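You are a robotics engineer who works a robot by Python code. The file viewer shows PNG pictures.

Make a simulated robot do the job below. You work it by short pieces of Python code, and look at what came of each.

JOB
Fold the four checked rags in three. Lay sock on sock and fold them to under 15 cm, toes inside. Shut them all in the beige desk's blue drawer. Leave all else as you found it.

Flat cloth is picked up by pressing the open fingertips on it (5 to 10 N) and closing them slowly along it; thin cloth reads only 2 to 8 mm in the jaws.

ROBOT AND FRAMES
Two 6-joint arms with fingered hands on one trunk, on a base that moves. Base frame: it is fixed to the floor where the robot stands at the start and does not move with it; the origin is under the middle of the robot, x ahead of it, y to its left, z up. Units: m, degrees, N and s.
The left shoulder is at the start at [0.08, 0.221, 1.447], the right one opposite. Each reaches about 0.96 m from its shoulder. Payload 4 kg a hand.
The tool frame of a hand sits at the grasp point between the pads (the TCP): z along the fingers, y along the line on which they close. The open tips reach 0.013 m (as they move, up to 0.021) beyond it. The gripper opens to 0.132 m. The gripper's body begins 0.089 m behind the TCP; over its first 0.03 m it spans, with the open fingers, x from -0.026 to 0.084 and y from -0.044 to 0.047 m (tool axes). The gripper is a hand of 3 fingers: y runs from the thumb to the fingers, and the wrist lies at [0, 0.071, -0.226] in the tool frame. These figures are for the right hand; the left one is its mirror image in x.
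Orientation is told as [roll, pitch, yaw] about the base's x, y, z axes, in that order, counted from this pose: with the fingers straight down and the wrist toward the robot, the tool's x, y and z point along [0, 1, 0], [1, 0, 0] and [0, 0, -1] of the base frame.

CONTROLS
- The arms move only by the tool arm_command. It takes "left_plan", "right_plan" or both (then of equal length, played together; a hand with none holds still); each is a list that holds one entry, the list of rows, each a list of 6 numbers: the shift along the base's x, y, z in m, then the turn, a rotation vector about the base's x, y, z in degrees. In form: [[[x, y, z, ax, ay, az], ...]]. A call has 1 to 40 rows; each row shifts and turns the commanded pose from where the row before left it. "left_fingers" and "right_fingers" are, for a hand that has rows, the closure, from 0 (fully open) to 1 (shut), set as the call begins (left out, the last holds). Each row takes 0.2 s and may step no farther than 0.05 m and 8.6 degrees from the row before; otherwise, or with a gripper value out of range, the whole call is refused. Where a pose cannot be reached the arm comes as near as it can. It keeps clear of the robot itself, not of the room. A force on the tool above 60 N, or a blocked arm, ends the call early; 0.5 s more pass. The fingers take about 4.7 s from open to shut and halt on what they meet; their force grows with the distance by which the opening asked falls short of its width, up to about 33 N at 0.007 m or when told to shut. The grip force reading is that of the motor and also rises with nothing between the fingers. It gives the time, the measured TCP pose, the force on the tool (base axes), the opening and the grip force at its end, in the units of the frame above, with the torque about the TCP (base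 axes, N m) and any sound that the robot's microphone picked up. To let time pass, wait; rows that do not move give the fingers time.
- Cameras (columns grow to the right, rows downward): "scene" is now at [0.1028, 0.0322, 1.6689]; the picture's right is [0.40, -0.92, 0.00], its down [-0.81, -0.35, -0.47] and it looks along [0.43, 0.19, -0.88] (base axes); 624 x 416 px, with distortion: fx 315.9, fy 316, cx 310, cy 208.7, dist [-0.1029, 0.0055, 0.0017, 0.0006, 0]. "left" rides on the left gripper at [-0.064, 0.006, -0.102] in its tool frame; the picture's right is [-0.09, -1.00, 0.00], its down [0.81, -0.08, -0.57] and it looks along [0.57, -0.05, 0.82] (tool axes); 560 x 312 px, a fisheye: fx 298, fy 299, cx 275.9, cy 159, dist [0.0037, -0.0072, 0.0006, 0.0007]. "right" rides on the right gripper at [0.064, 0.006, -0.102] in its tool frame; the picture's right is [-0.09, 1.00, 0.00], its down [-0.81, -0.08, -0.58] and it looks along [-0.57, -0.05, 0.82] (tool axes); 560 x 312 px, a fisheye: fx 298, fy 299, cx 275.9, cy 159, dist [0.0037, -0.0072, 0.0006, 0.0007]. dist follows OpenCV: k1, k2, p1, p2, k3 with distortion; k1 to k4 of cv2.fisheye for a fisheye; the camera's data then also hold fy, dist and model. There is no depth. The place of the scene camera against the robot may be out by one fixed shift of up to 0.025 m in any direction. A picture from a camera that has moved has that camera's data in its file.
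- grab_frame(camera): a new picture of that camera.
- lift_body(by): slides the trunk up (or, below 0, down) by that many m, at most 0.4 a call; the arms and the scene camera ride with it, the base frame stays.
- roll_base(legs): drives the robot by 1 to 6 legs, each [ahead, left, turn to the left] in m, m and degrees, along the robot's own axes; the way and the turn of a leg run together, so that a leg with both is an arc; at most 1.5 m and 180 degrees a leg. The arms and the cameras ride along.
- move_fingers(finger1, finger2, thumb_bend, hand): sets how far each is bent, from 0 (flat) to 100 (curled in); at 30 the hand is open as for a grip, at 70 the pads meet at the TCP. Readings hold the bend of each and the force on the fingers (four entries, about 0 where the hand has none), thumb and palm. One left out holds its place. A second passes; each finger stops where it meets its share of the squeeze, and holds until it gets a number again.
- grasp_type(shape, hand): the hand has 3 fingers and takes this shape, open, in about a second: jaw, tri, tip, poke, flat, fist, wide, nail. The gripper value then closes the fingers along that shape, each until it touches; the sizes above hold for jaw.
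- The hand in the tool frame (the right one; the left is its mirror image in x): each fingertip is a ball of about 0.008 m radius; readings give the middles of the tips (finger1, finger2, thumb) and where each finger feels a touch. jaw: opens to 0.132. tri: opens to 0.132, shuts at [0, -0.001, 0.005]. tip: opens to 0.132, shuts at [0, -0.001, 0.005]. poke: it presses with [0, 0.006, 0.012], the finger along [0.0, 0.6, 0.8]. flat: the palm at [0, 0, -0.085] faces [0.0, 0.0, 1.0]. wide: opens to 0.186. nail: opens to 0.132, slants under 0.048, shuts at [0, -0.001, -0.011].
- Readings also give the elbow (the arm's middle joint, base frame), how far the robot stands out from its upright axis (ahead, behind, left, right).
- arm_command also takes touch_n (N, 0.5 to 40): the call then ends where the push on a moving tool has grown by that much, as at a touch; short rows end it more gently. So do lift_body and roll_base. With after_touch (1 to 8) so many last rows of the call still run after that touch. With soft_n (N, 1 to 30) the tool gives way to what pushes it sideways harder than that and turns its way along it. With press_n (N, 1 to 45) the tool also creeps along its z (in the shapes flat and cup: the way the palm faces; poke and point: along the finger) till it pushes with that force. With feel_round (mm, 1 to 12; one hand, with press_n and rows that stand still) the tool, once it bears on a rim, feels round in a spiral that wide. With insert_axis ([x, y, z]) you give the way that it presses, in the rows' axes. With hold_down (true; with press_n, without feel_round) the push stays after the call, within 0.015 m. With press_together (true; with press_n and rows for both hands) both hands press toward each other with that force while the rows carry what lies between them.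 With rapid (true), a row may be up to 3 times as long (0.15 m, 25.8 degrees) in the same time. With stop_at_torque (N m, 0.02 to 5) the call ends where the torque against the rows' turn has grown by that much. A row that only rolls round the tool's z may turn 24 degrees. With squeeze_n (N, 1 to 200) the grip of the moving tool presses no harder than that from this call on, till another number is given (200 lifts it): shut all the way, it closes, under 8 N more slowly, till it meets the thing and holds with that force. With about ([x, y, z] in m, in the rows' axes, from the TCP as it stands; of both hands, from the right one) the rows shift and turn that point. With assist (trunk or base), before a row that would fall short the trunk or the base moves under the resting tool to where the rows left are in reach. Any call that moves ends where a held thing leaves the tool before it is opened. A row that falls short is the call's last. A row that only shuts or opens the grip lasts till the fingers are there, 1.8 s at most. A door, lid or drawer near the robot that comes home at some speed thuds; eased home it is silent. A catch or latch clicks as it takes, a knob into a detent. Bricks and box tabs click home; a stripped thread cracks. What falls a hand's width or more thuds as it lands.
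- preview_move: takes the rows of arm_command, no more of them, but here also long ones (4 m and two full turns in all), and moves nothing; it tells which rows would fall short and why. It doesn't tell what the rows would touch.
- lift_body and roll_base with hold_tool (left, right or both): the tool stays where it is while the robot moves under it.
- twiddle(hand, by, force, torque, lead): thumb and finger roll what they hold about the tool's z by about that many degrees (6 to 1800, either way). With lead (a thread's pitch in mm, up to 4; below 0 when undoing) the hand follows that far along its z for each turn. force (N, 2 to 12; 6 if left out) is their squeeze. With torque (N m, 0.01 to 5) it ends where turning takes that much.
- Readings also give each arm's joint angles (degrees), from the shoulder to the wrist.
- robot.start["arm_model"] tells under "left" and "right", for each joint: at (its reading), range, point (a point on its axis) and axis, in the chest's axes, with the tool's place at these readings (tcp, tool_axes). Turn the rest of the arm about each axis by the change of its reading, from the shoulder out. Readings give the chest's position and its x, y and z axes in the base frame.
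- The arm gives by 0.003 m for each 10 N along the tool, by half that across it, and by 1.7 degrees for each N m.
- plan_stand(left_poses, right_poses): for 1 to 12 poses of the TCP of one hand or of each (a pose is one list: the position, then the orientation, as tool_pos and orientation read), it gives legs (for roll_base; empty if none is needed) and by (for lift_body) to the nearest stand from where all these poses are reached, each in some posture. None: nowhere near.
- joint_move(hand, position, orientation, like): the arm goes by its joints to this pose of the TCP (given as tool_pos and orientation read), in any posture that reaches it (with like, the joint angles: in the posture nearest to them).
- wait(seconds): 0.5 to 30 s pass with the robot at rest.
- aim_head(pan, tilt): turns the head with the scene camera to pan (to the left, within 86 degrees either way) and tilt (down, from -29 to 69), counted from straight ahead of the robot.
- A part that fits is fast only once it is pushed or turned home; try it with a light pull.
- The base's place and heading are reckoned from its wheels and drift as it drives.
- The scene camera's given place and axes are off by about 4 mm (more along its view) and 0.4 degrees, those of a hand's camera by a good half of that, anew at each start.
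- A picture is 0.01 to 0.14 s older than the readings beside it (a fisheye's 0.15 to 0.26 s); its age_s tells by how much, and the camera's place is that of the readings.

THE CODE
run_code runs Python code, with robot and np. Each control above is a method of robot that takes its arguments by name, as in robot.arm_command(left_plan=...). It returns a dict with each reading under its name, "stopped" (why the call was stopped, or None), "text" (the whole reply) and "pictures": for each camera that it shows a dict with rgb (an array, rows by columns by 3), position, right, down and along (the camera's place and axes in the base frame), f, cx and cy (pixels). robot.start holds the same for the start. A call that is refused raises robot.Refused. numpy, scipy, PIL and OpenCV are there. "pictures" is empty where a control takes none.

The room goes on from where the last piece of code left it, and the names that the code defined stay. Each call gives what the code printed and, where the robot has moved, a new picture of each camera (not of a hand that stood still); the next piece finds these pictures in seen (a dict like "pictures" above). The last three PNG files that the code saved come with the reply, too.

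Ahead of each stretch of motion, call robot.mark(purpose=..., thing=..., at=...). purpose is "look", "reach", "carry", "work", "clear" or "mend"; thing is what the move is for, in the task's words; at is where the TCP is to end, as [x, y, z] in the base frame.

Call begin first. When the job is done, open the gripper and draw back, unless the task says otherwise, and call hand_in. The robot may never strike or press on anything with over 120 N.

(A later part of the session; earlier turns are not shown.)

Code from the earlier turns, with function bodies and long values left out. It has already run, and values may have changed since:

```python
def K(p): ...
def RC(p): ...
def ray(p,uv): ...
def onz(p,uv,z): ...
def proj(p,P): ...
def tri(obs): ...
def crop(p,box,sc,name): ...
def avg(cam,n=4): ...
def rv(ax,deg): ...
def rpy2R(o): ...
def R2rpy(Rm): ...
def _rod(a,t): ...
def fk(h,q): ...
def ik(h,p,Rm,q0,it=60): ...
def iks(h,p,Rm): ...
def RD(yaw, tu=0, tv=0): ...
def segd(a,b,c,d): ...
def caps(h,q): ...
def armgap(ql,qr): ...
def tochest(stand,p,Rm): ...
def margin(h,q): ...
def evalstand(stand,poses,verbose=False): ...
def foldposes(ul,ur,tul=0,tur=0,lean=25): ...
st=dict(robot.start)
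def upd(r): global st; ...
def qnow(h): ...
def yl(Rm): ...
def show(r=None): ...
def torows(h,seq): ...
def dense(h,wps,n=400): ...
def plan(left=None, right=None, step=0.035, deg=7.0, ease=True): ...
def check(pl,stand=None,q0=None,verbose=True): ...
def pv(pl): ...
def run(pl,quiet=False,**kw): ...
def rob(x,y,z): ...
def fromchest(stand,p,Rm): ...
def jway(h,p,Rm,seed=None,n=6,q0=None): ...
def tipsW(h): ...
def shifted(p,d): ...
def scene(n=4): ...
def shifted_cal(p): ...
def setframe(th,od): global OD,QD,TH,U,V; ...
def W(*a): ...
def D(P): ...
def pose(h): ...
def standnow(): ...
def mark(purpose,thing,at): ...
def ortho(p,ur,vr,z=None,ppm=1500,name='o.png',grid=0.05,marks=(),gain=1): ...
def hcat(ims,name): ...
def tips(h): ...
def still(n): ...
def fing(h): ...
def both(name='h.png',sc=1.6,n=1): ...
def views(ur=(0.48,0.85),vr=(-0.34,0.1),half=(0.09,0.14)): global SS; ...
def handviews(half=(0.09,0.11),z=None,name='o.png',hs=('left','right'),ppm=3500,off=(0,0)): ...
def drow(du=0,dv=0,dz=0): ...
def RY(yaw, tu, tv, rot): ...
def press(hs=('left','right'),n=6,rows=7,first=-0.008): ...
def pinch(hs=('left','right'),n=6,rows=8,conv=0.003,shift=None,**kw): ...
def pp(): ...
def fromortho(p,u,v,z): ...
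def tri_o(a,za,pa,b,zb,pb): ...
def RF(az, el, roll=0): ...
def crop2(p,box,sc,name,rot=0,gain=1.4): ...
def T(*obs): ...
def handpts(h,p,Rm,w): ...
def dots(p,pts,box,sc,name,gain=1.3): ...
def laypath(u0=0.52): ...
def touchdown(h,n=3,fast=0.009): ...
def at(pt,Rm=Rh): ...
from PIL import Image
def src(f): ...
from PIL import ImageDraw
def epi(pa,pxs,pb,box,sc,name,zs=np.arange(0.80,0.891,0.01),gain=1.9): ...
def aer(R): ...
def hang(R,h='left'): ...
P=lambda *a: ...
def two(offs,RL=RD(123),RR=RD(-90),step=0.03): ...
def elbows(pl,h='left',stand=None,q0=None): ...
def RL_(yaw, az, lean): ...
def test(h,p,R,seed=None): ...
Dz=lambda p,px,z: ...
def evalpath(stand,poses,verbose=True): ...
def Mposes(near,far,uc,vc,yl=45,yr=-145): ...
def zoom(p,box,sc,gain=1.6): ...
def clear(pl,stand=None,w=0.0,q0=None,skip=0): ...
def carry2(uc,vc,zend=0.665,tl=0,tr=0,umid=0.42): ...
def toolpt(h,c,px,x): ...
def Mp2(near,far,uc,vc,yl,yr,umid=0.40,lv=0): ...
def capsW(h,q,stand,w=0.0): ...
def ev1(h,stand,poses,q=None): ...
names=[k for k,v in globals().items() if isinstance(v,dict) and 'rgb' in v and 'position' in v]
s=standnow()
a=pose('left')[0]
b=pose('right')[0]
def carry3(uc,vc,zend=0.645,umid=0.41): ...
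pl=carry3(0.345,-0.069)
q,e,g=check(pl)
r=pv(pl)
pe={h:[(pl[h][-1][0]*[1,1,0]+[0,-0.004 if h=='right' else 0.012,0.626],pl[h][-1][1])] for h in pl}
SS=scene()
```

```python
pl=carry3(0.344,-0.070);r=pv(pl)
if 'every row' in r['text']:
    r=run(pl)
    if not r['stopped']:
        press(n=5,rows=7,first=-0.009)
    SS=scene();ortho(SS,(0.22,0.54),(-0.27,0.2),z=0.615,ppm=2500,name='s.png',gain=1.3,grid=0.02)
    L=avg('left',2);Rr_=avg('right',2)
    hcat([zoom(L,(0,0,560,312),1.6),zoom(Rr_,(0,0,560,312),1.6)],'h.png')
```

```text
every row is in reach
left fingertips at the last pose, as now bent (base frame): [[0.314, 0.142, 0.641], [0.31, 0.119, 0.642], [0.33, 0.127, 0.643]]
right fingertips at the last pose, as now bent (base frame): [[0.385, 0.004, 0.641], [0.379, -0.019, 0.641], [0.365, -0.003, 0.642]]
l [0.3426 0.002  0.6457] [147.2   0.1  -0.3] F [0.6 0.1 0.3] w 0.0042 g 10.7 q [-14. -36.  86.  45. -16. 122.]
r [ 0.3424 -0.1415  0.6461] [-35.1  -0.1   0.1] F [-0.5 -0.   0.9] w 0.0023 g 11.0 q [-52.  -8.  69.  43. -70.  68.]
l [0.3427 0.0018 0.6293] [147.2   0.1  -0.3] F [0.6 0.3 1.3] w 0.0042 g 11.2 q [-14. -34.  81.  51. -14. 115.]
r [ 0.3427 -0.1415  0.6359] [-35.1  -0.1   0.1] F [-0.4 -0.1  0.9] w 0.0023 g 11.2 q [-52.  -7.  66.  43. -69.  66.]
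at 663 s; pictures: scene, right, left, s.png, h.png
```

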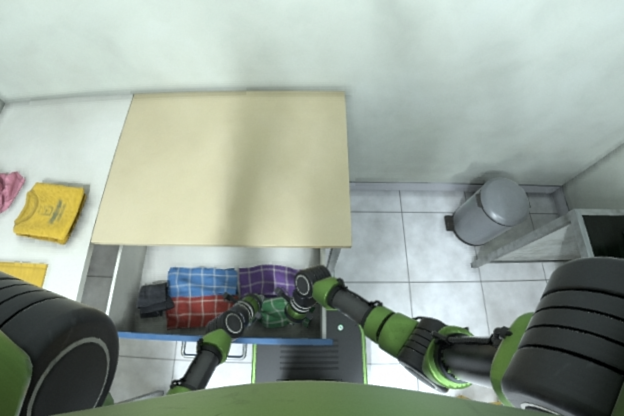

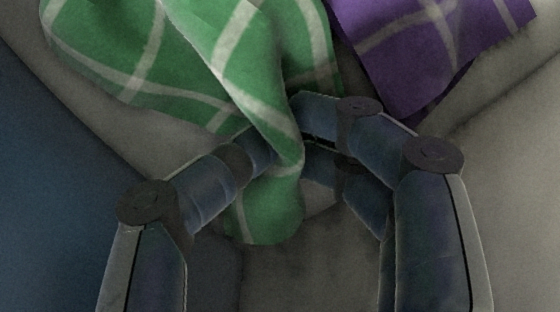

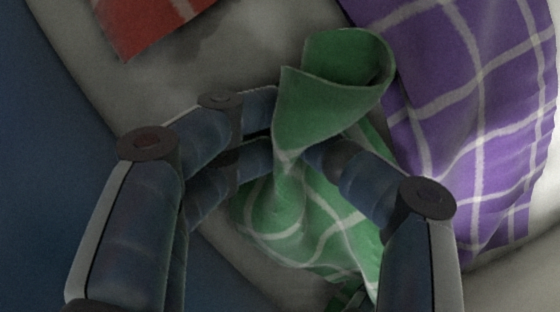

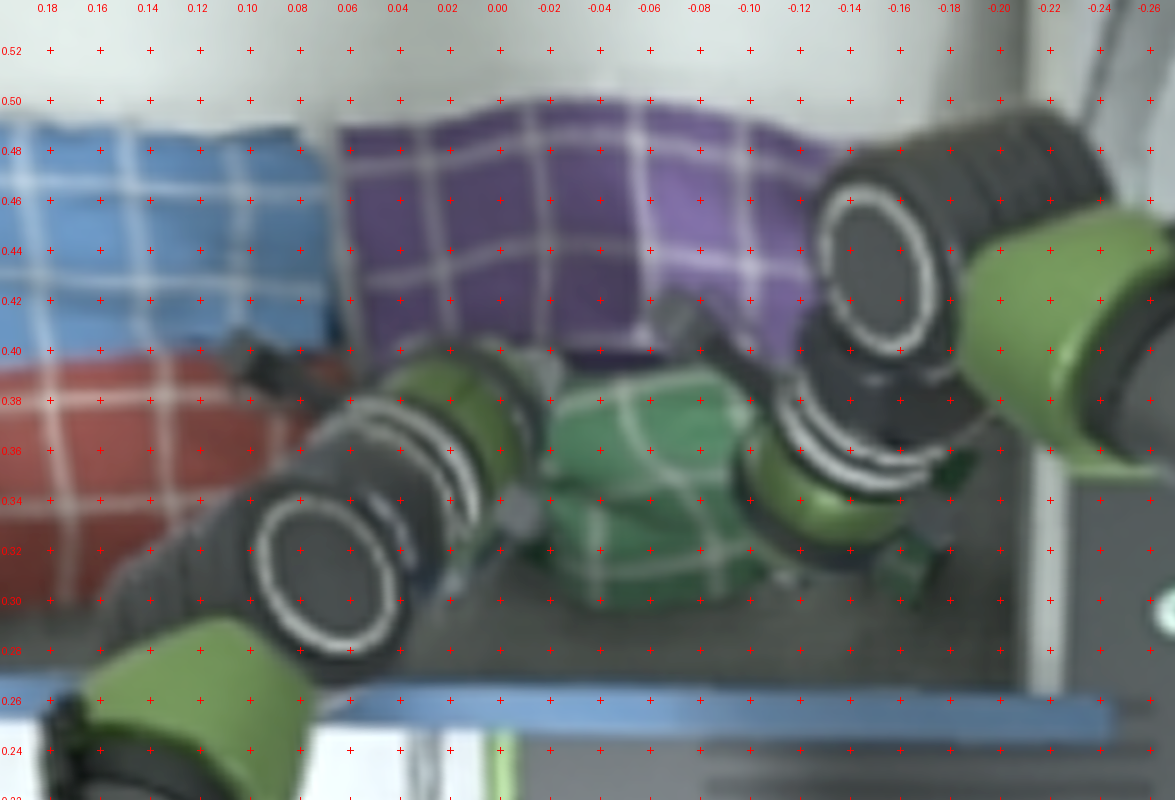

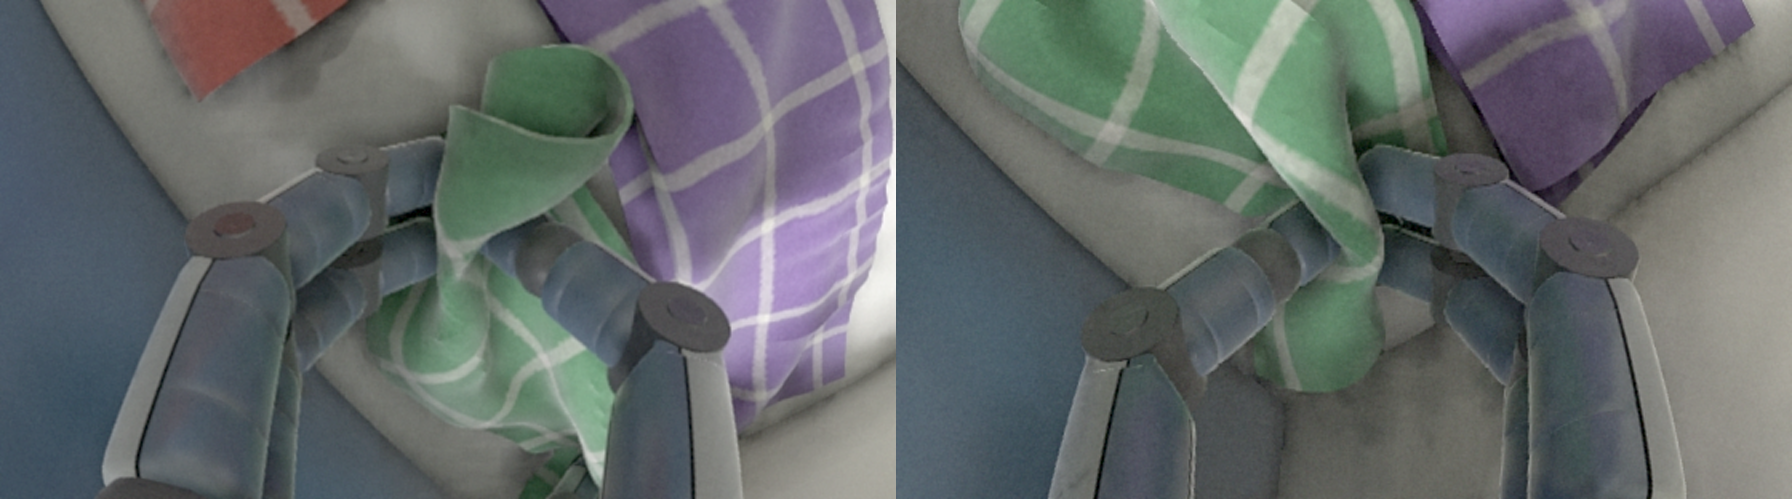

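```python
r=upd(robot.arm_command(left_plan=[[drow(0,0,-0.002)]+[drow()]*3],right_plan=[[drow(0,0,-0.008)]+[drow()]*3],press_n=4));show(r)
mark('work','green rag',(0.343,0.018,0.627))
lp=[drow(0,0.0008,0)]+[drow(0.0001,0.0017,0)]*9+[drow()]*2;rp=[drow()]+[drow(0.0001,-0.00055,0)]*9+[drow()]*2
r=robot.preview_move(left_plan=[lp],right_plan=[rp]);print(r['text'][:160])
if 'every row' in r['text']:
    r=upd(robot.arm_command(left_plan=[lp],right_plan=[rp],left_fingers=0.54,right_fingers=0.54,press_n=3));show(r)
    L=avg('left',2);Rr_=avg('right',2)
    hcat([zoom(L,(0,0,560,312),1.6),zoom(Rr_,(0,0,560,312),1.6)],'h.png')
```

```text
l [0.3431 0.0021 0.6273] [147.2   0.1  -0.3] F [0.5 0.1 3. ] w 0.0042 g 11.0 q [-14. -34.  81.  53. -15. 113.]
r [ 0.3435 -0.1415  0.6305] [-35.1  -0.1   0.1] F [-0.7  0.1  1.8] w 0.0023 g 10.9 q [-52.  -6.  64.  44. -68.  66.]
every row is in reach
left fingertips at the last pose, as now bent (base frame): [[0.309, 0.157, 0.621], [0.305, 0.134, 0.622], [0.325, 0.142, 0.623]]
right fi
l [0.3437 0.0172 0.6266] [147.1   0.1  -0.3] F [ 0.1 -2.5  4.2] w 0.0397 g 0.4 q [  4. -34.  81.  61. -26.  92.]
r [ 0.3438 -0.1472  0.6278] [-35.   -0.2   0. ] F [-0.7  1.1  2.4] w 0.0609 g 0.1 q [-51.  -6.  64.  43. -68.  65.]
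at 669 s; pictures: scene, right, left, h.png
```

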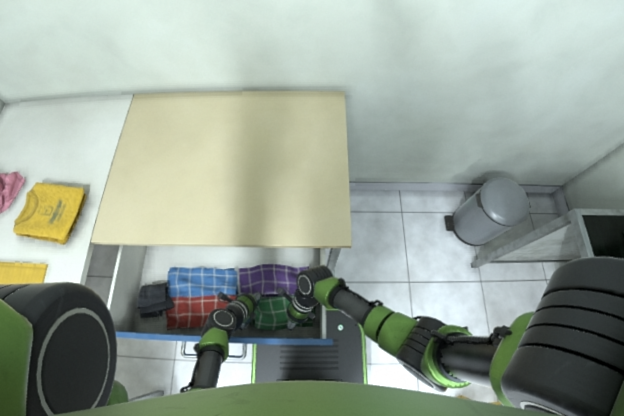

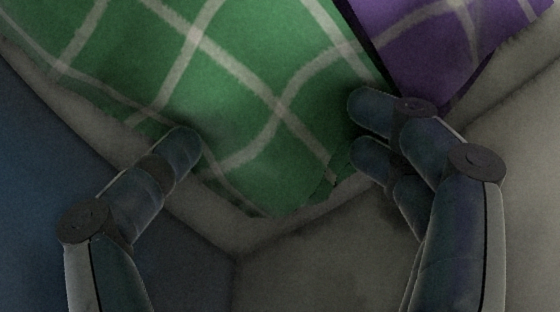

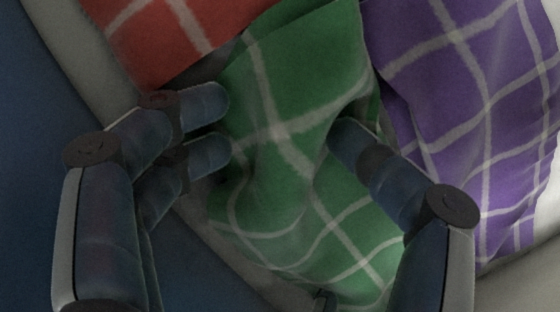

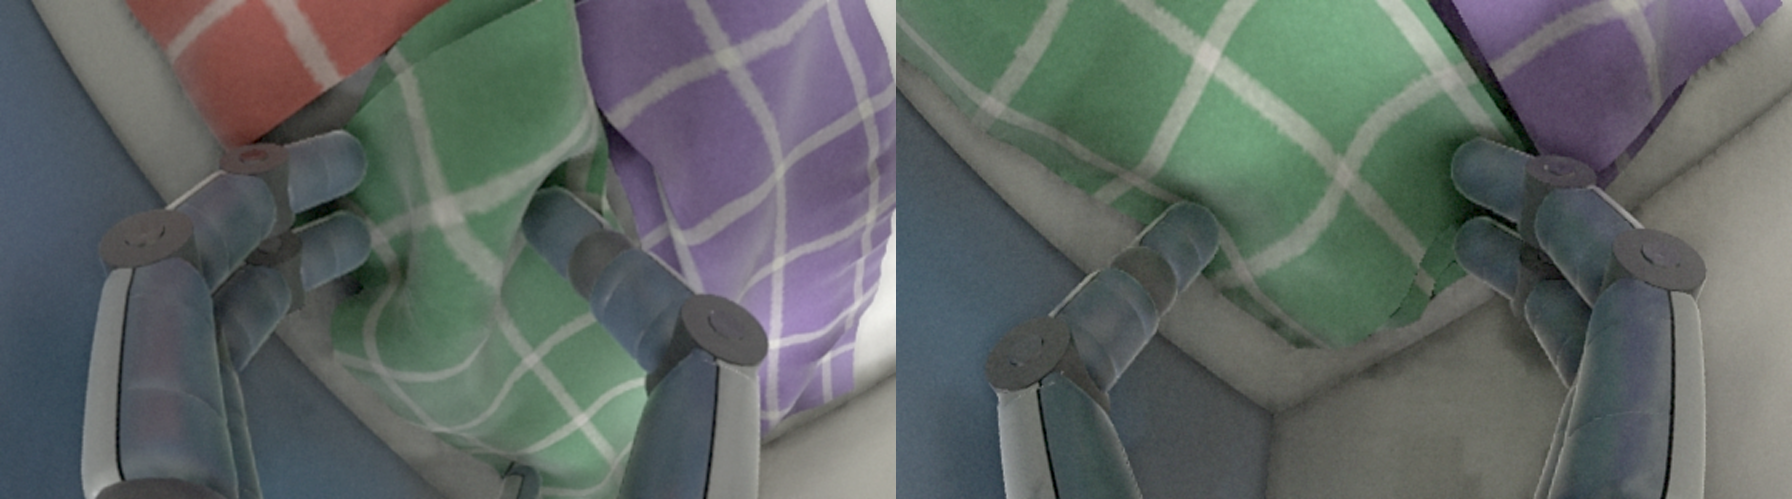

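```python
r=upd(robot.arm_command(left_plan=[[drow(0,0,0.0012)]+[drow()]*7],left_fingers=0.5,press_n=1.2));show(r)
L=avg('left',3)
Image.fromarray(zoom(L,(60,0,520,312),2.8,1.9)).save('h.png')
print(st['left_fingertips'])
```

```text
l [0.3437 0.0183 0.6268] [147.1   0.1  -0.3] F [ 0.1 -0.4  1.9] w 0.0451 g 0.9 q [  5. -34.  81.  61. -26.  91.]
r [ 0.344  -0.1472  0.6275] [-35.   -0.2   0.1] F [-0.2  0.3  1.4] w 0.0611 g 0.0 q [-51.  -6.  64.  44. -68.  65.]
[[-0.0117, 0.0308, 0.0049], [0.0123, 0.0309, 0.0053], [0.0001, -0.0299, 0.003]]
at 671 s; pictures: scene, left, h.png
```

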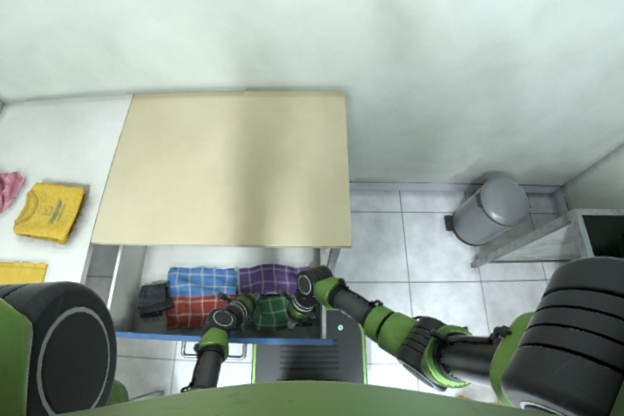

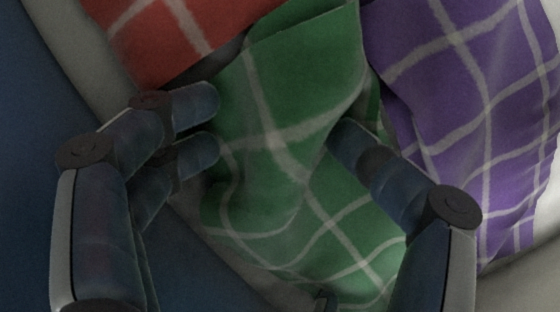

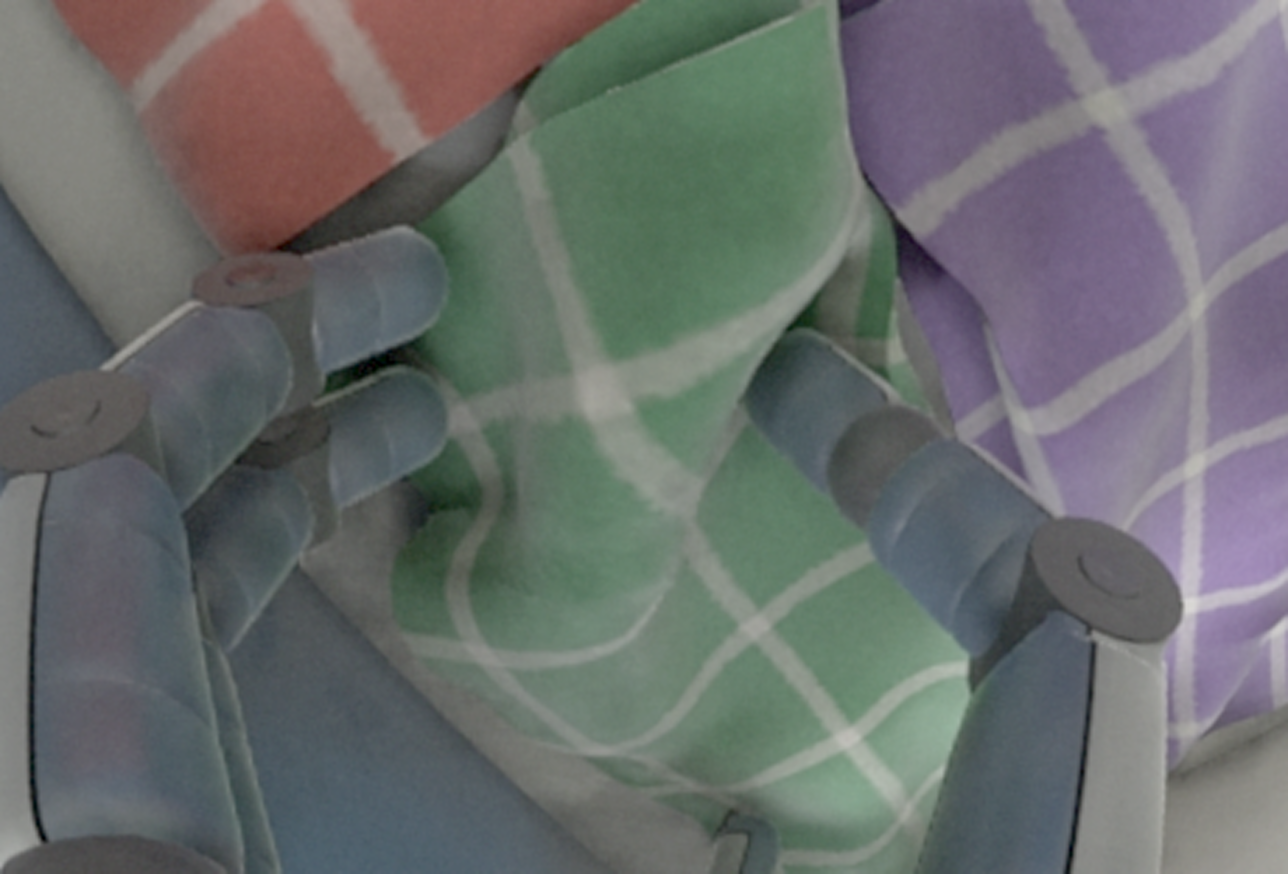

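```python
a=pose('left')[0]
pl=plan(left=[(a+[0.001,-0.002,0.01],None),(a+[0.005,-0.004,0.055],None)],step=0.011)
check(pl);clear(pl,w=0.066);r=pv(pl)
if 'every row' in r['text']:
    L0=L
    run(pl)
    L=avg('left',6)
    Image.fromarray(zoom(L,(60,0,520,312),2.8,1.9)).save('h.png')
    handviews(half=(0.075,0.10),hs=('left',),ppm=5000,z=0.616,off=(0.0,-0.02))
```

```text
rows 7 {'left': {'margin': 27, 'err': 0.0002, 'jump': 4, 'q': [1.0, -39.0, 95.0, 46.0, -29.0, 110.0]}} gap 0.055 max u 0.401
{('l', 'panel'): (0.011, 0, 7)}
every row is in reach
left fingertips at the last pose, as now bent (base frame): [[0.289, 0.161, 0.677], [0.284, 0.137, 0.677], [0.347, 0.137, 0.679]]
l [0.349  0.0139 0.6819] [147.2   0.   -0.4] F [ 0.1 -0.  -0.3] w 0.0651 g 0.0 q [ -0. -39.  95.  46. -28. 112.]
r [ 0.344  -0.1472  0.6275] [-35.1  -0.2   0.1] F [-0.  -0.1  1. ] w 0.0609 g 0.0 q [-51.  -6.  64.  44. -68.  65.]
at 673 s; pictures: scene, left, h.png, o.png
```

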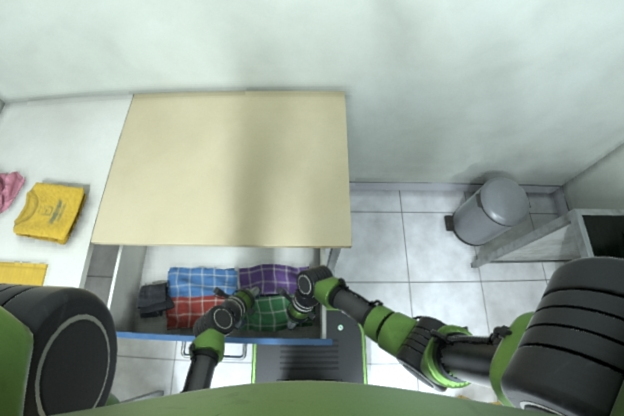

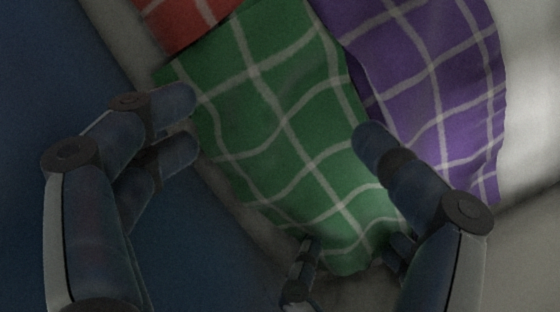

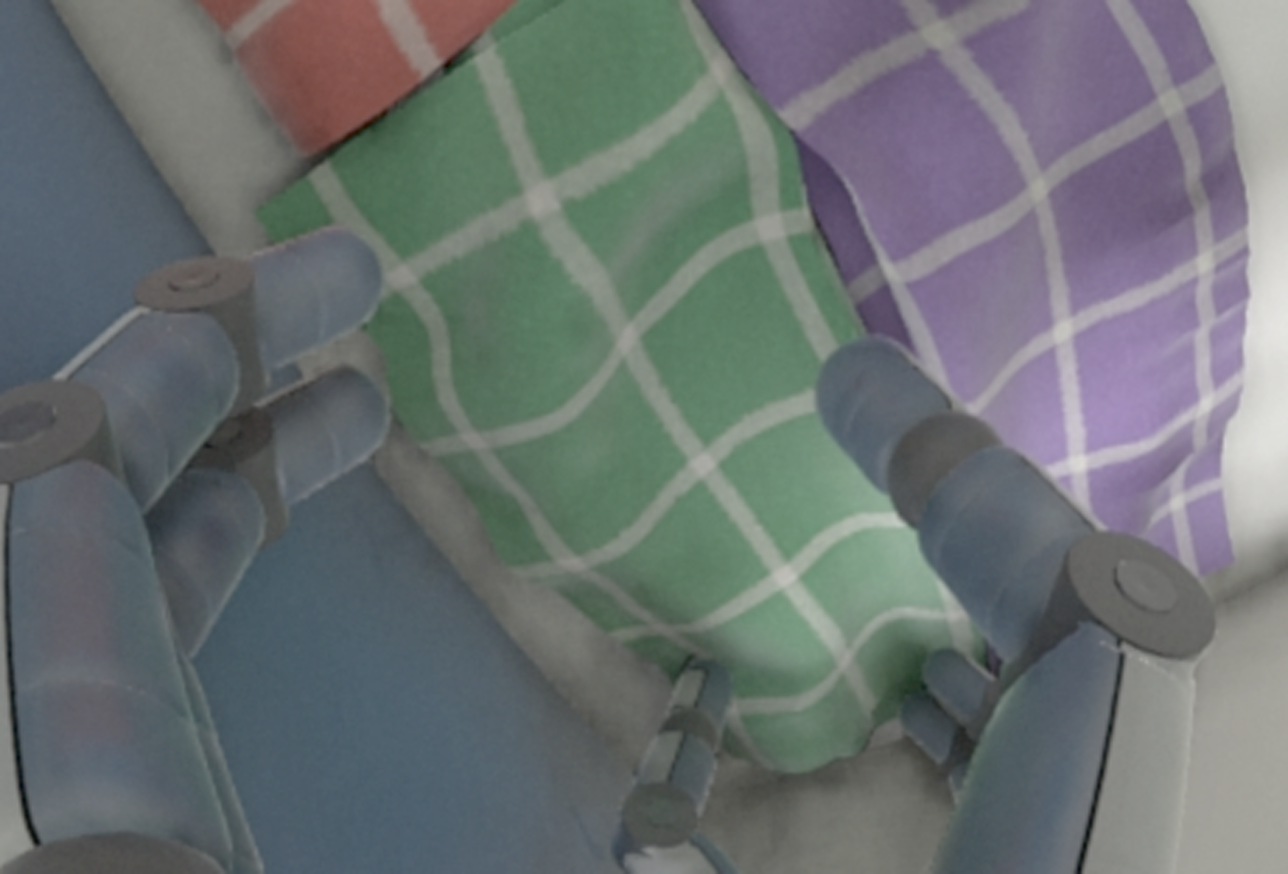

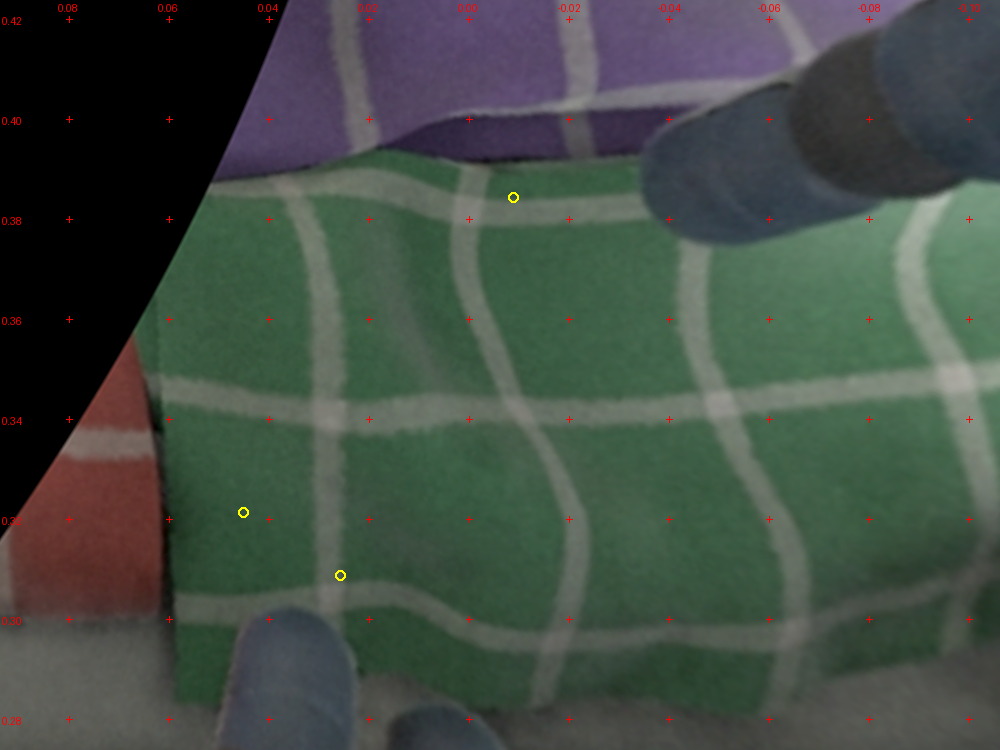

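```python
b=pose('right')[0]
pl=plan(right=[(b+[0.001,0.001,0.015],None),(b+[0.004,0.005,0.055],None)],step=0.016)
r=pv(pl)
if 'every row' in r['text']:
    run(pl)
    L=avg('left',6);Rr_=avg('right',6)
    hcat([zoom(L,(60,0,520,312),2.0,1.9),zoom(Rr_,(20,0,480,312),2.0,1.9)],'h.png')
    hcat([ortho(c,(0.26,0.42),(-0.22,-0.04),z=0.615,ppm=4500,name=None,grid=0.02,gain=1.8) for c in (L,Rr_)],'o.png')
    SS=scene(8);ortho(SS,(0.24,0.54),(-0.25,0.15),z=0.615,ppm=3000,name='s.png',gain=1.5,grid=0.02)
```

```text
every row is in reach
right fingertips at the last pose, as now bent (base frame): [[0.413, 0.0, 0.677], [0.408, -0.024, 0.677], [0.334, 0.007, 0.678]]
l [0.3491 0.0138 0.6819] [147.2   0.1  -0.3] F [ 0.1  0.3 -0.5] w 0.0651 g 0.1 q [ -0. -39.  95.  46. -28. 112.]
r [ 0.3478 -0.142   0.6823] [-35.1  -0.1   0.1] F [-0.2 -0.5 -0.1] w 0.0609 g 0.0 q [-51. -11.  79.  41. -76.  72.]
at 675 s; pictures: scene, right, h.png, o.png, s.png
```

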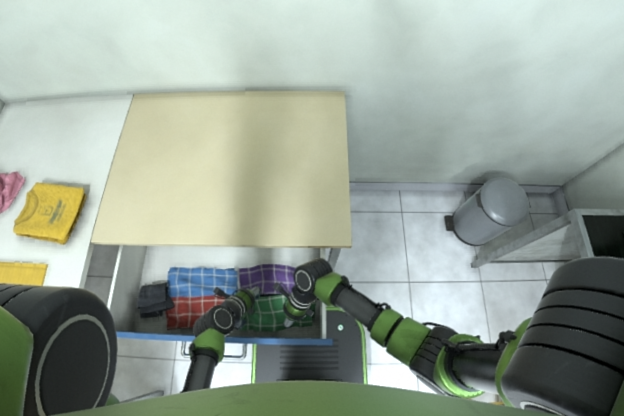

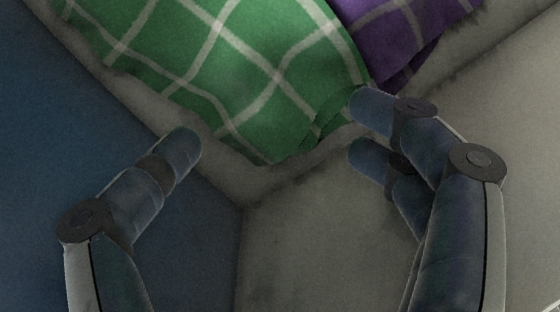

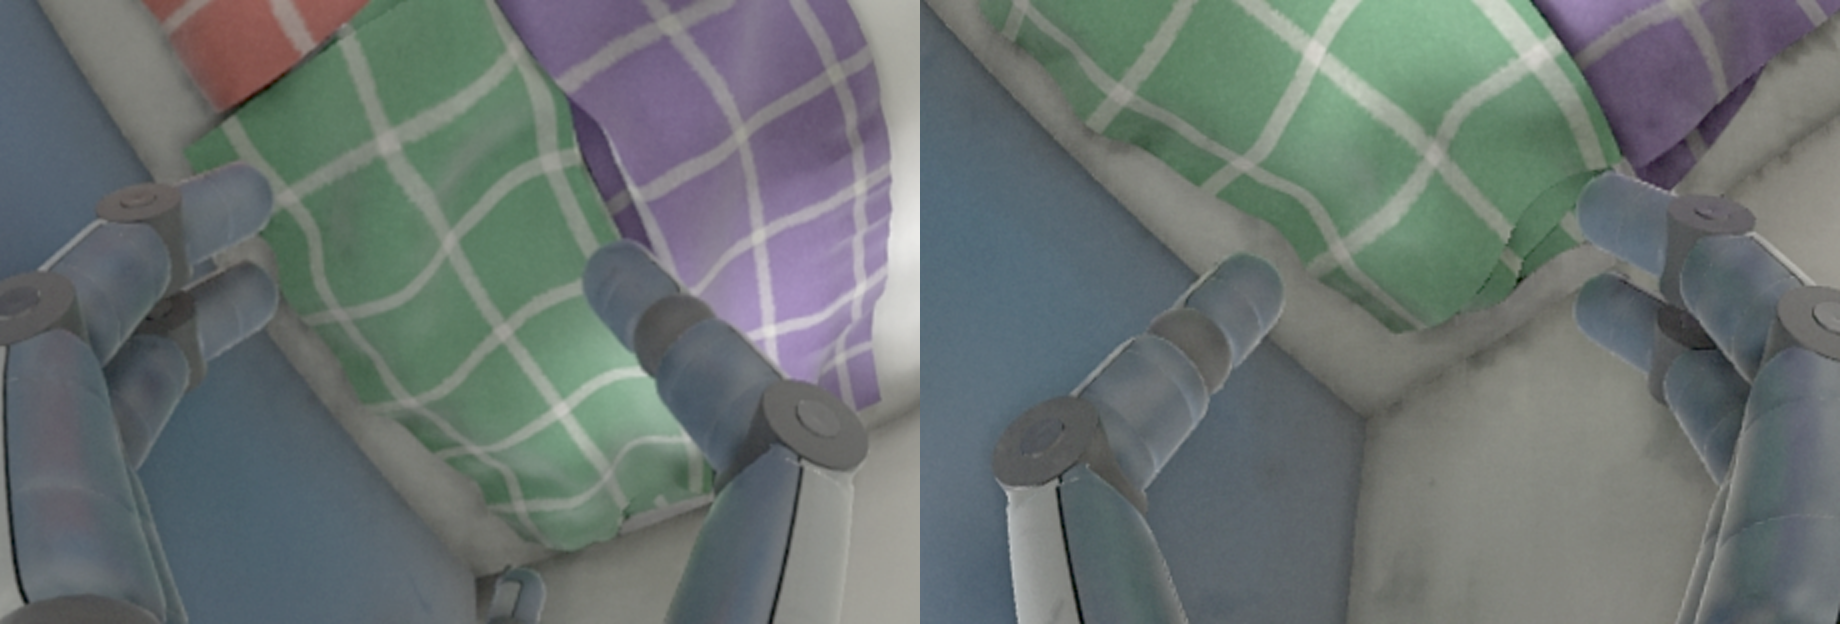

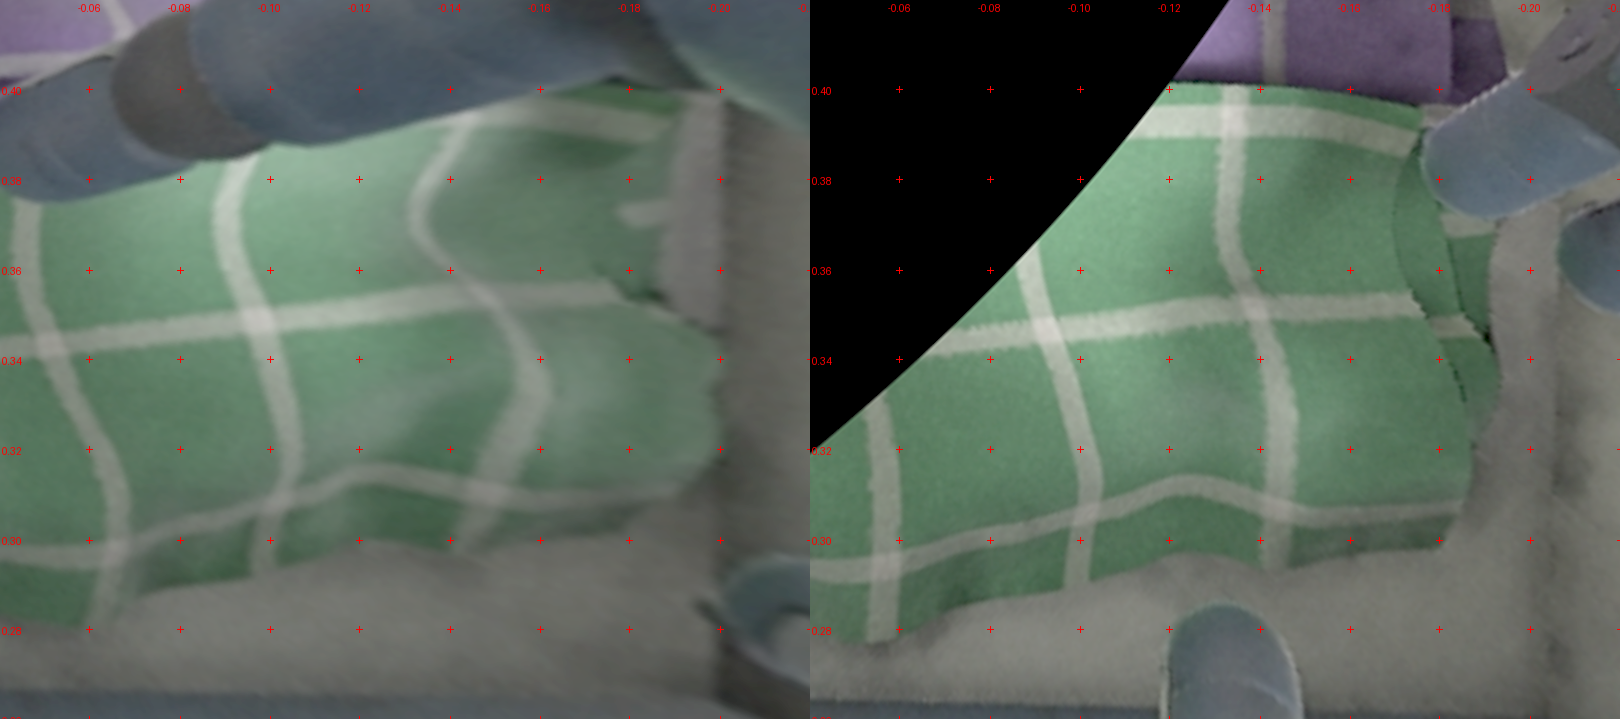

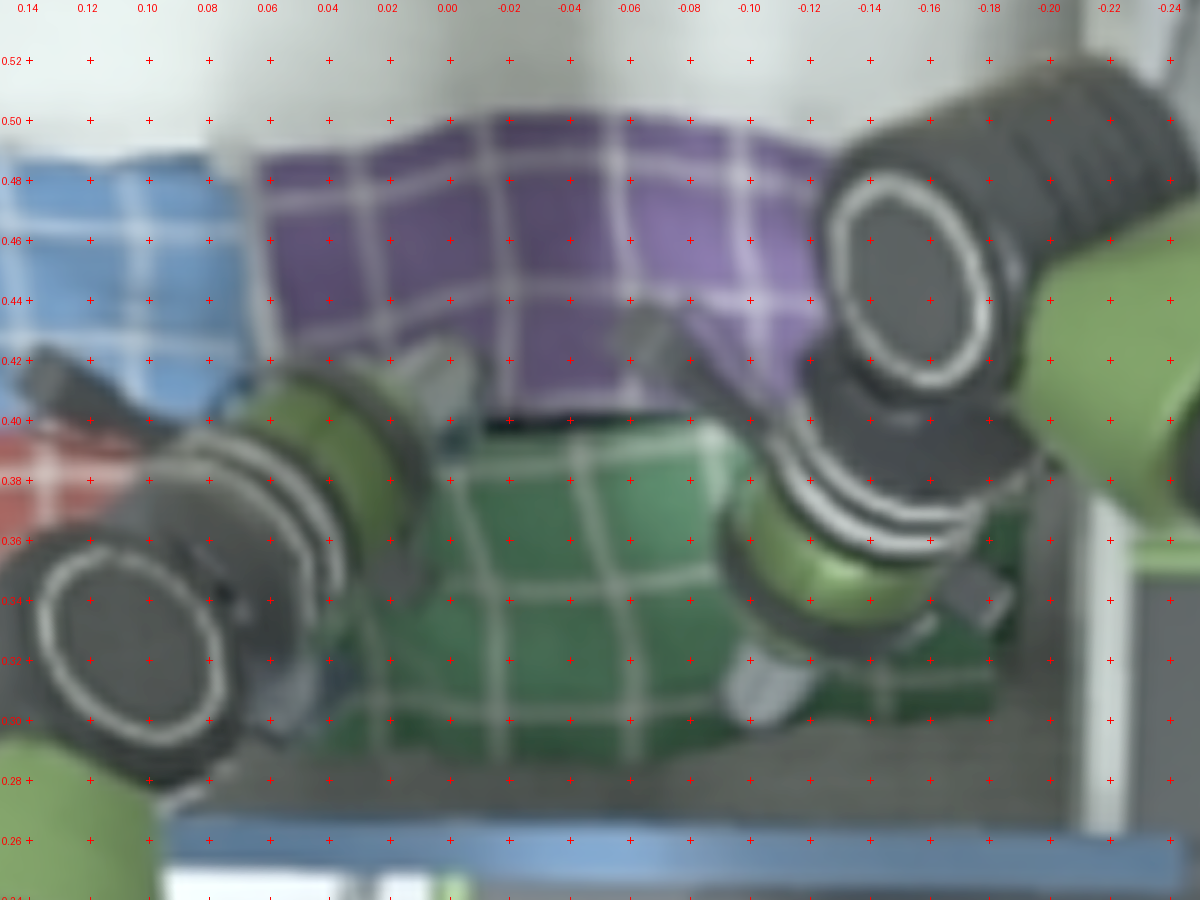

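```python
mark('clear','green rag',(0.48,0.05,0.865))
pl=plan(left=[(P(0.375,0.005,0.755),RD(143)),(P(0.42,0.0,0.825),RD(128,-3)),(P(0.48,0.0,0.865),RD(92,-14)),(P(0.50,0.025,0.872),RD(45,-32)),(P(0.485,0.05,0.865),RD(0,-48))],
        right=[(P(0.365,-0.14,0.755),None),(P(0.40,-0.16,0.83),RD(-38,-3)),(P(0.45,-0.24,0.875),RD(-42,-12)),(P(0.48,-0.32,0.895),RD(-38,-22)),(P(0.49,-0.37,0.90),RD(-30,-30))],step=0.035,deg=8)
q,e,g=check(pl);clear(pl,w=0.06);r=pv(pl);print(min(e[1][1] for e in elbows(pl)),max(e[1][1] for e in elbows(pl,'right')))
if 'every row' in r['text'] and g>0.025:
    run(pl,left_fingers=0.79,right_fingers=0.4)
    SS=scene(12);ortho(SS,(0.2,0.56),(-0.27,0.45),z=0.618,ppm=2300,name='s.png',gain=1.5,grid=0.02)
    both()
```

```text
rows 23 {'left': {'margin': 19, 'err': 0.0001, 'jump': 8, 'q': [0.0, -39.0, 125.0, -0.0, -78.0, 0.0]}, 'right': {'margin': 6, 'err': 0.0001, 'jump': 7, 'q': [4.0, -28.0, 129.0, 19.0, -107.0, 25.0]}} gap 0.034 max u 0.539
{('l', 'panel'): (0.021, 0, 7), ('r', 'panel'): (0.024, 0, 8), ('r', 'rwall'): (0.017, 0, 7)}
every row is in reach
left fingertips at the last pose, as now bent (base frame): [[0.464, 0.226, 0.891], [0.455, 0.249, 0.892], [0.407, 0.217, 0.831]]
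right fingertips at the last pose, as now bent (base frame): [[0.626, -0.158, 0.914], [0.624, -0.181, 0.909], [0.555, -0.155, 0.879]]
0.201 -0.212
l [0.4845 0.05   0.8653] [ -0.1 -47.8  -0.1] F [1.1 0.2 1.5] w 0.0281 g 0.1 q [ -0. -39. 125.  -0. -78.   1.]
r [ 0.4898 -0.3704  0.9   ] [-30.2 -29.9   0.3] F [-0.2 -0.3  0.2] w 0.079 g 0.0 q [   4.  -28.  129.   19. -107.   26.]
at 680 s; pictures: scene, right, left, s.png, h.png
```

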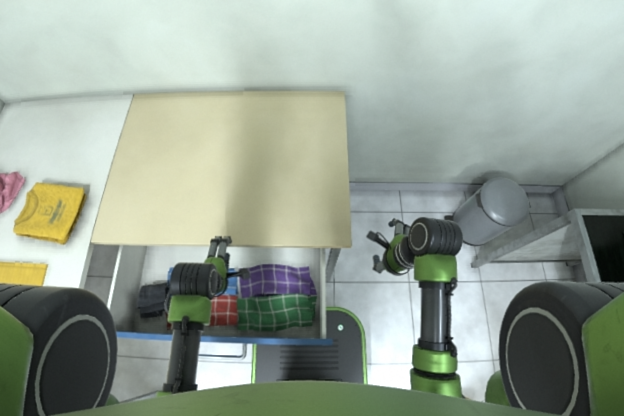

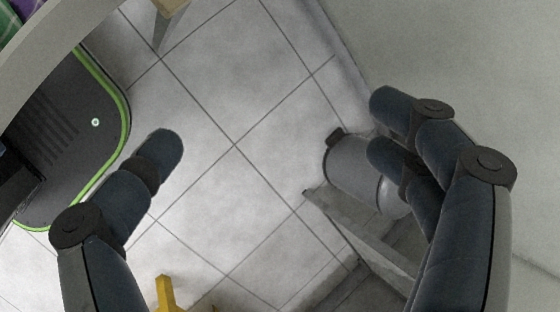

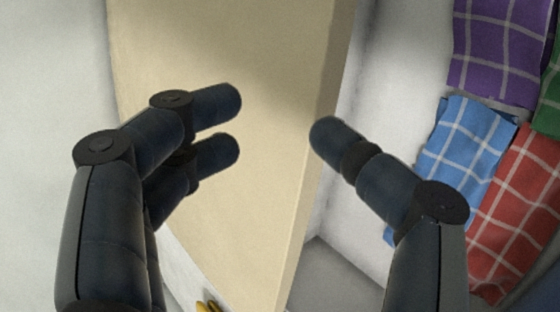

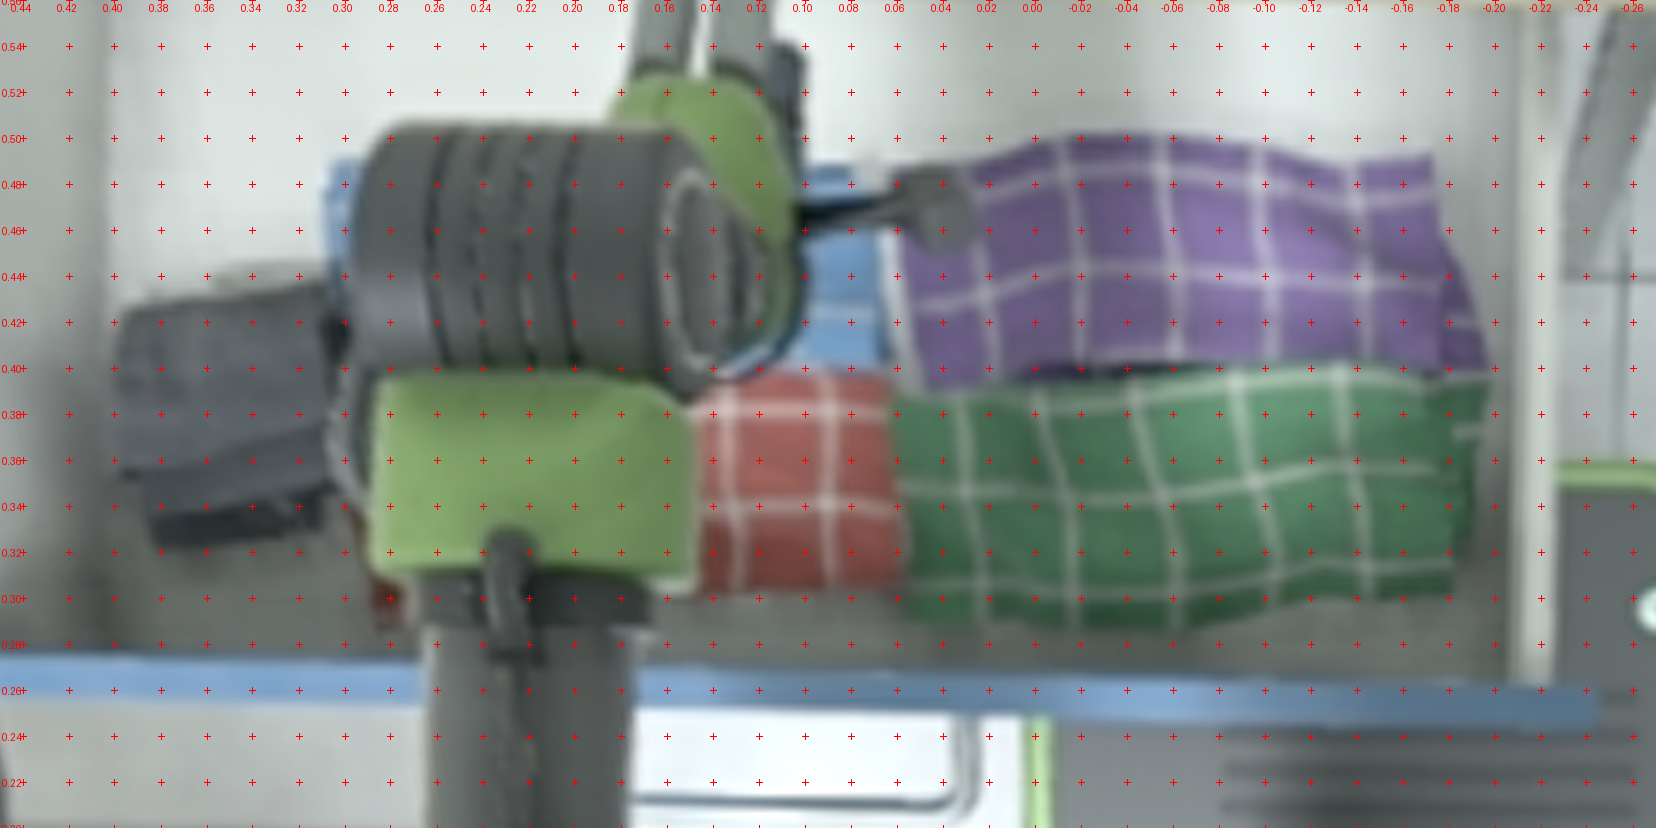

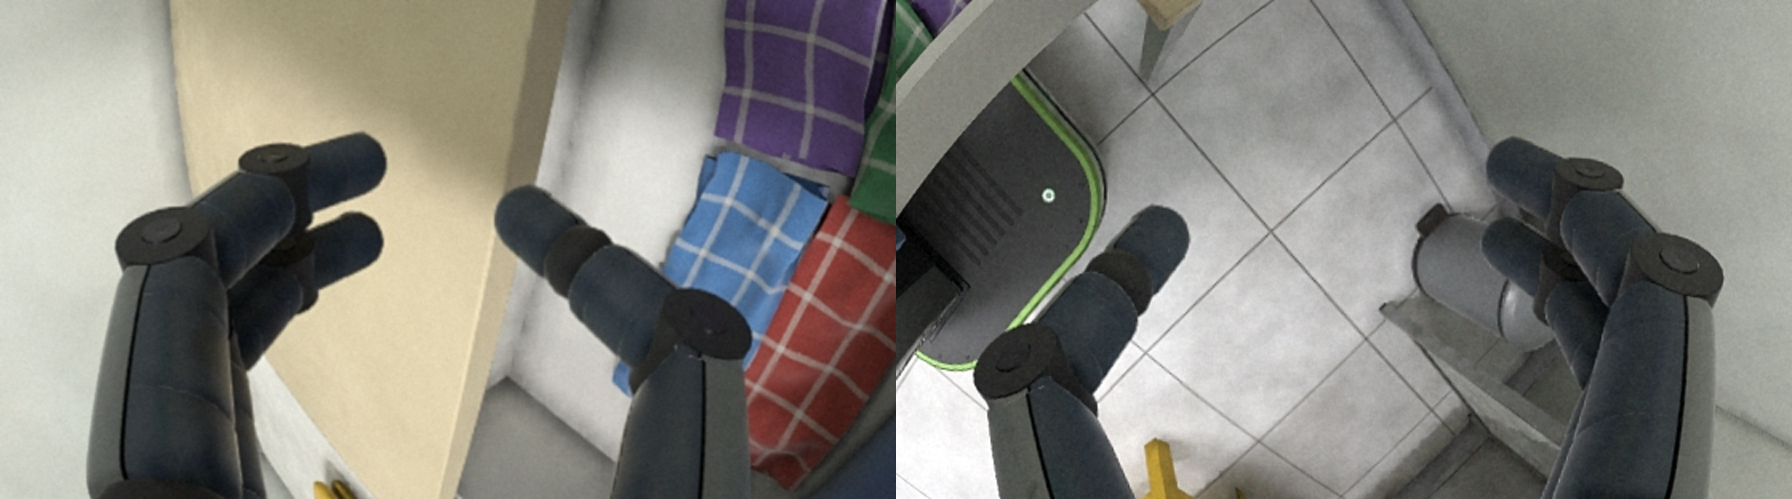

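```python
for k in st:
    if 'stands' in k or 'out' in k or 'reach' in k: print(k,st[k])
best=[]
for k in names:
    v=globals()[k]
    if v['rgb'].shape[0]!=312: continue
    pts=np.array([W((-0.5,vv,0.0)) for vv in (-0.35,-0.1,0.15)]);px=proj(v,pts)
    ok=((px[:,0]>0)&(px[:,0]<560)&(px[:,1]>0)&(px[:,1]<312)).sum()
    if ok>=2: best.append(k)
print(best)
ims=[Image.fromarray(globals()[k]['rgb']) for k in best[:6]]
out=Image.new('RGB',(560*3,312*2))
for i,(k,im) in enumerate(zip(best,ims)):
    d=ImageDraw.Draw(im)
    for uu in (-0.3,-0.4,-0.5):
        for vv in (-0.38,-0.125,0.13):
            x,y=proj(globals()[k],np.array([W((uu,vv,0.0))]))[0];d.ellipse([x-3,y-3,x+3,y+3],outline=(255,0,0))
    out.paste(im,((i%3)*560,(i//3)*312))
out.save('a.png')
```

```text
stands out [0.39, 0.29, 0.29, 0.3]
left joints allow a turn about the tool's z of [170.0, -10.0]
right joints allow a turn about the tool's z of [30.0, -210.0]
right hand out of reach, approached as far as the arm can row 11 (row 11: joint 6 at its end (1 is at the shoulder); short by 0.006 m and 2.0 degrees)
left hand out of reach, approached as far as the arm can row 1 (row 1: the arm would meet the robot's body; short by 0.008 m and 0.0 degrees)
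['L', 'R', 'L2', 'R2', 'R4', 'L4', 'L6', 'Rw', 'L11', 'L12', 'L13', 'R22', 'L22', 'Rr_']
at 680 s; pictures: a.png
```

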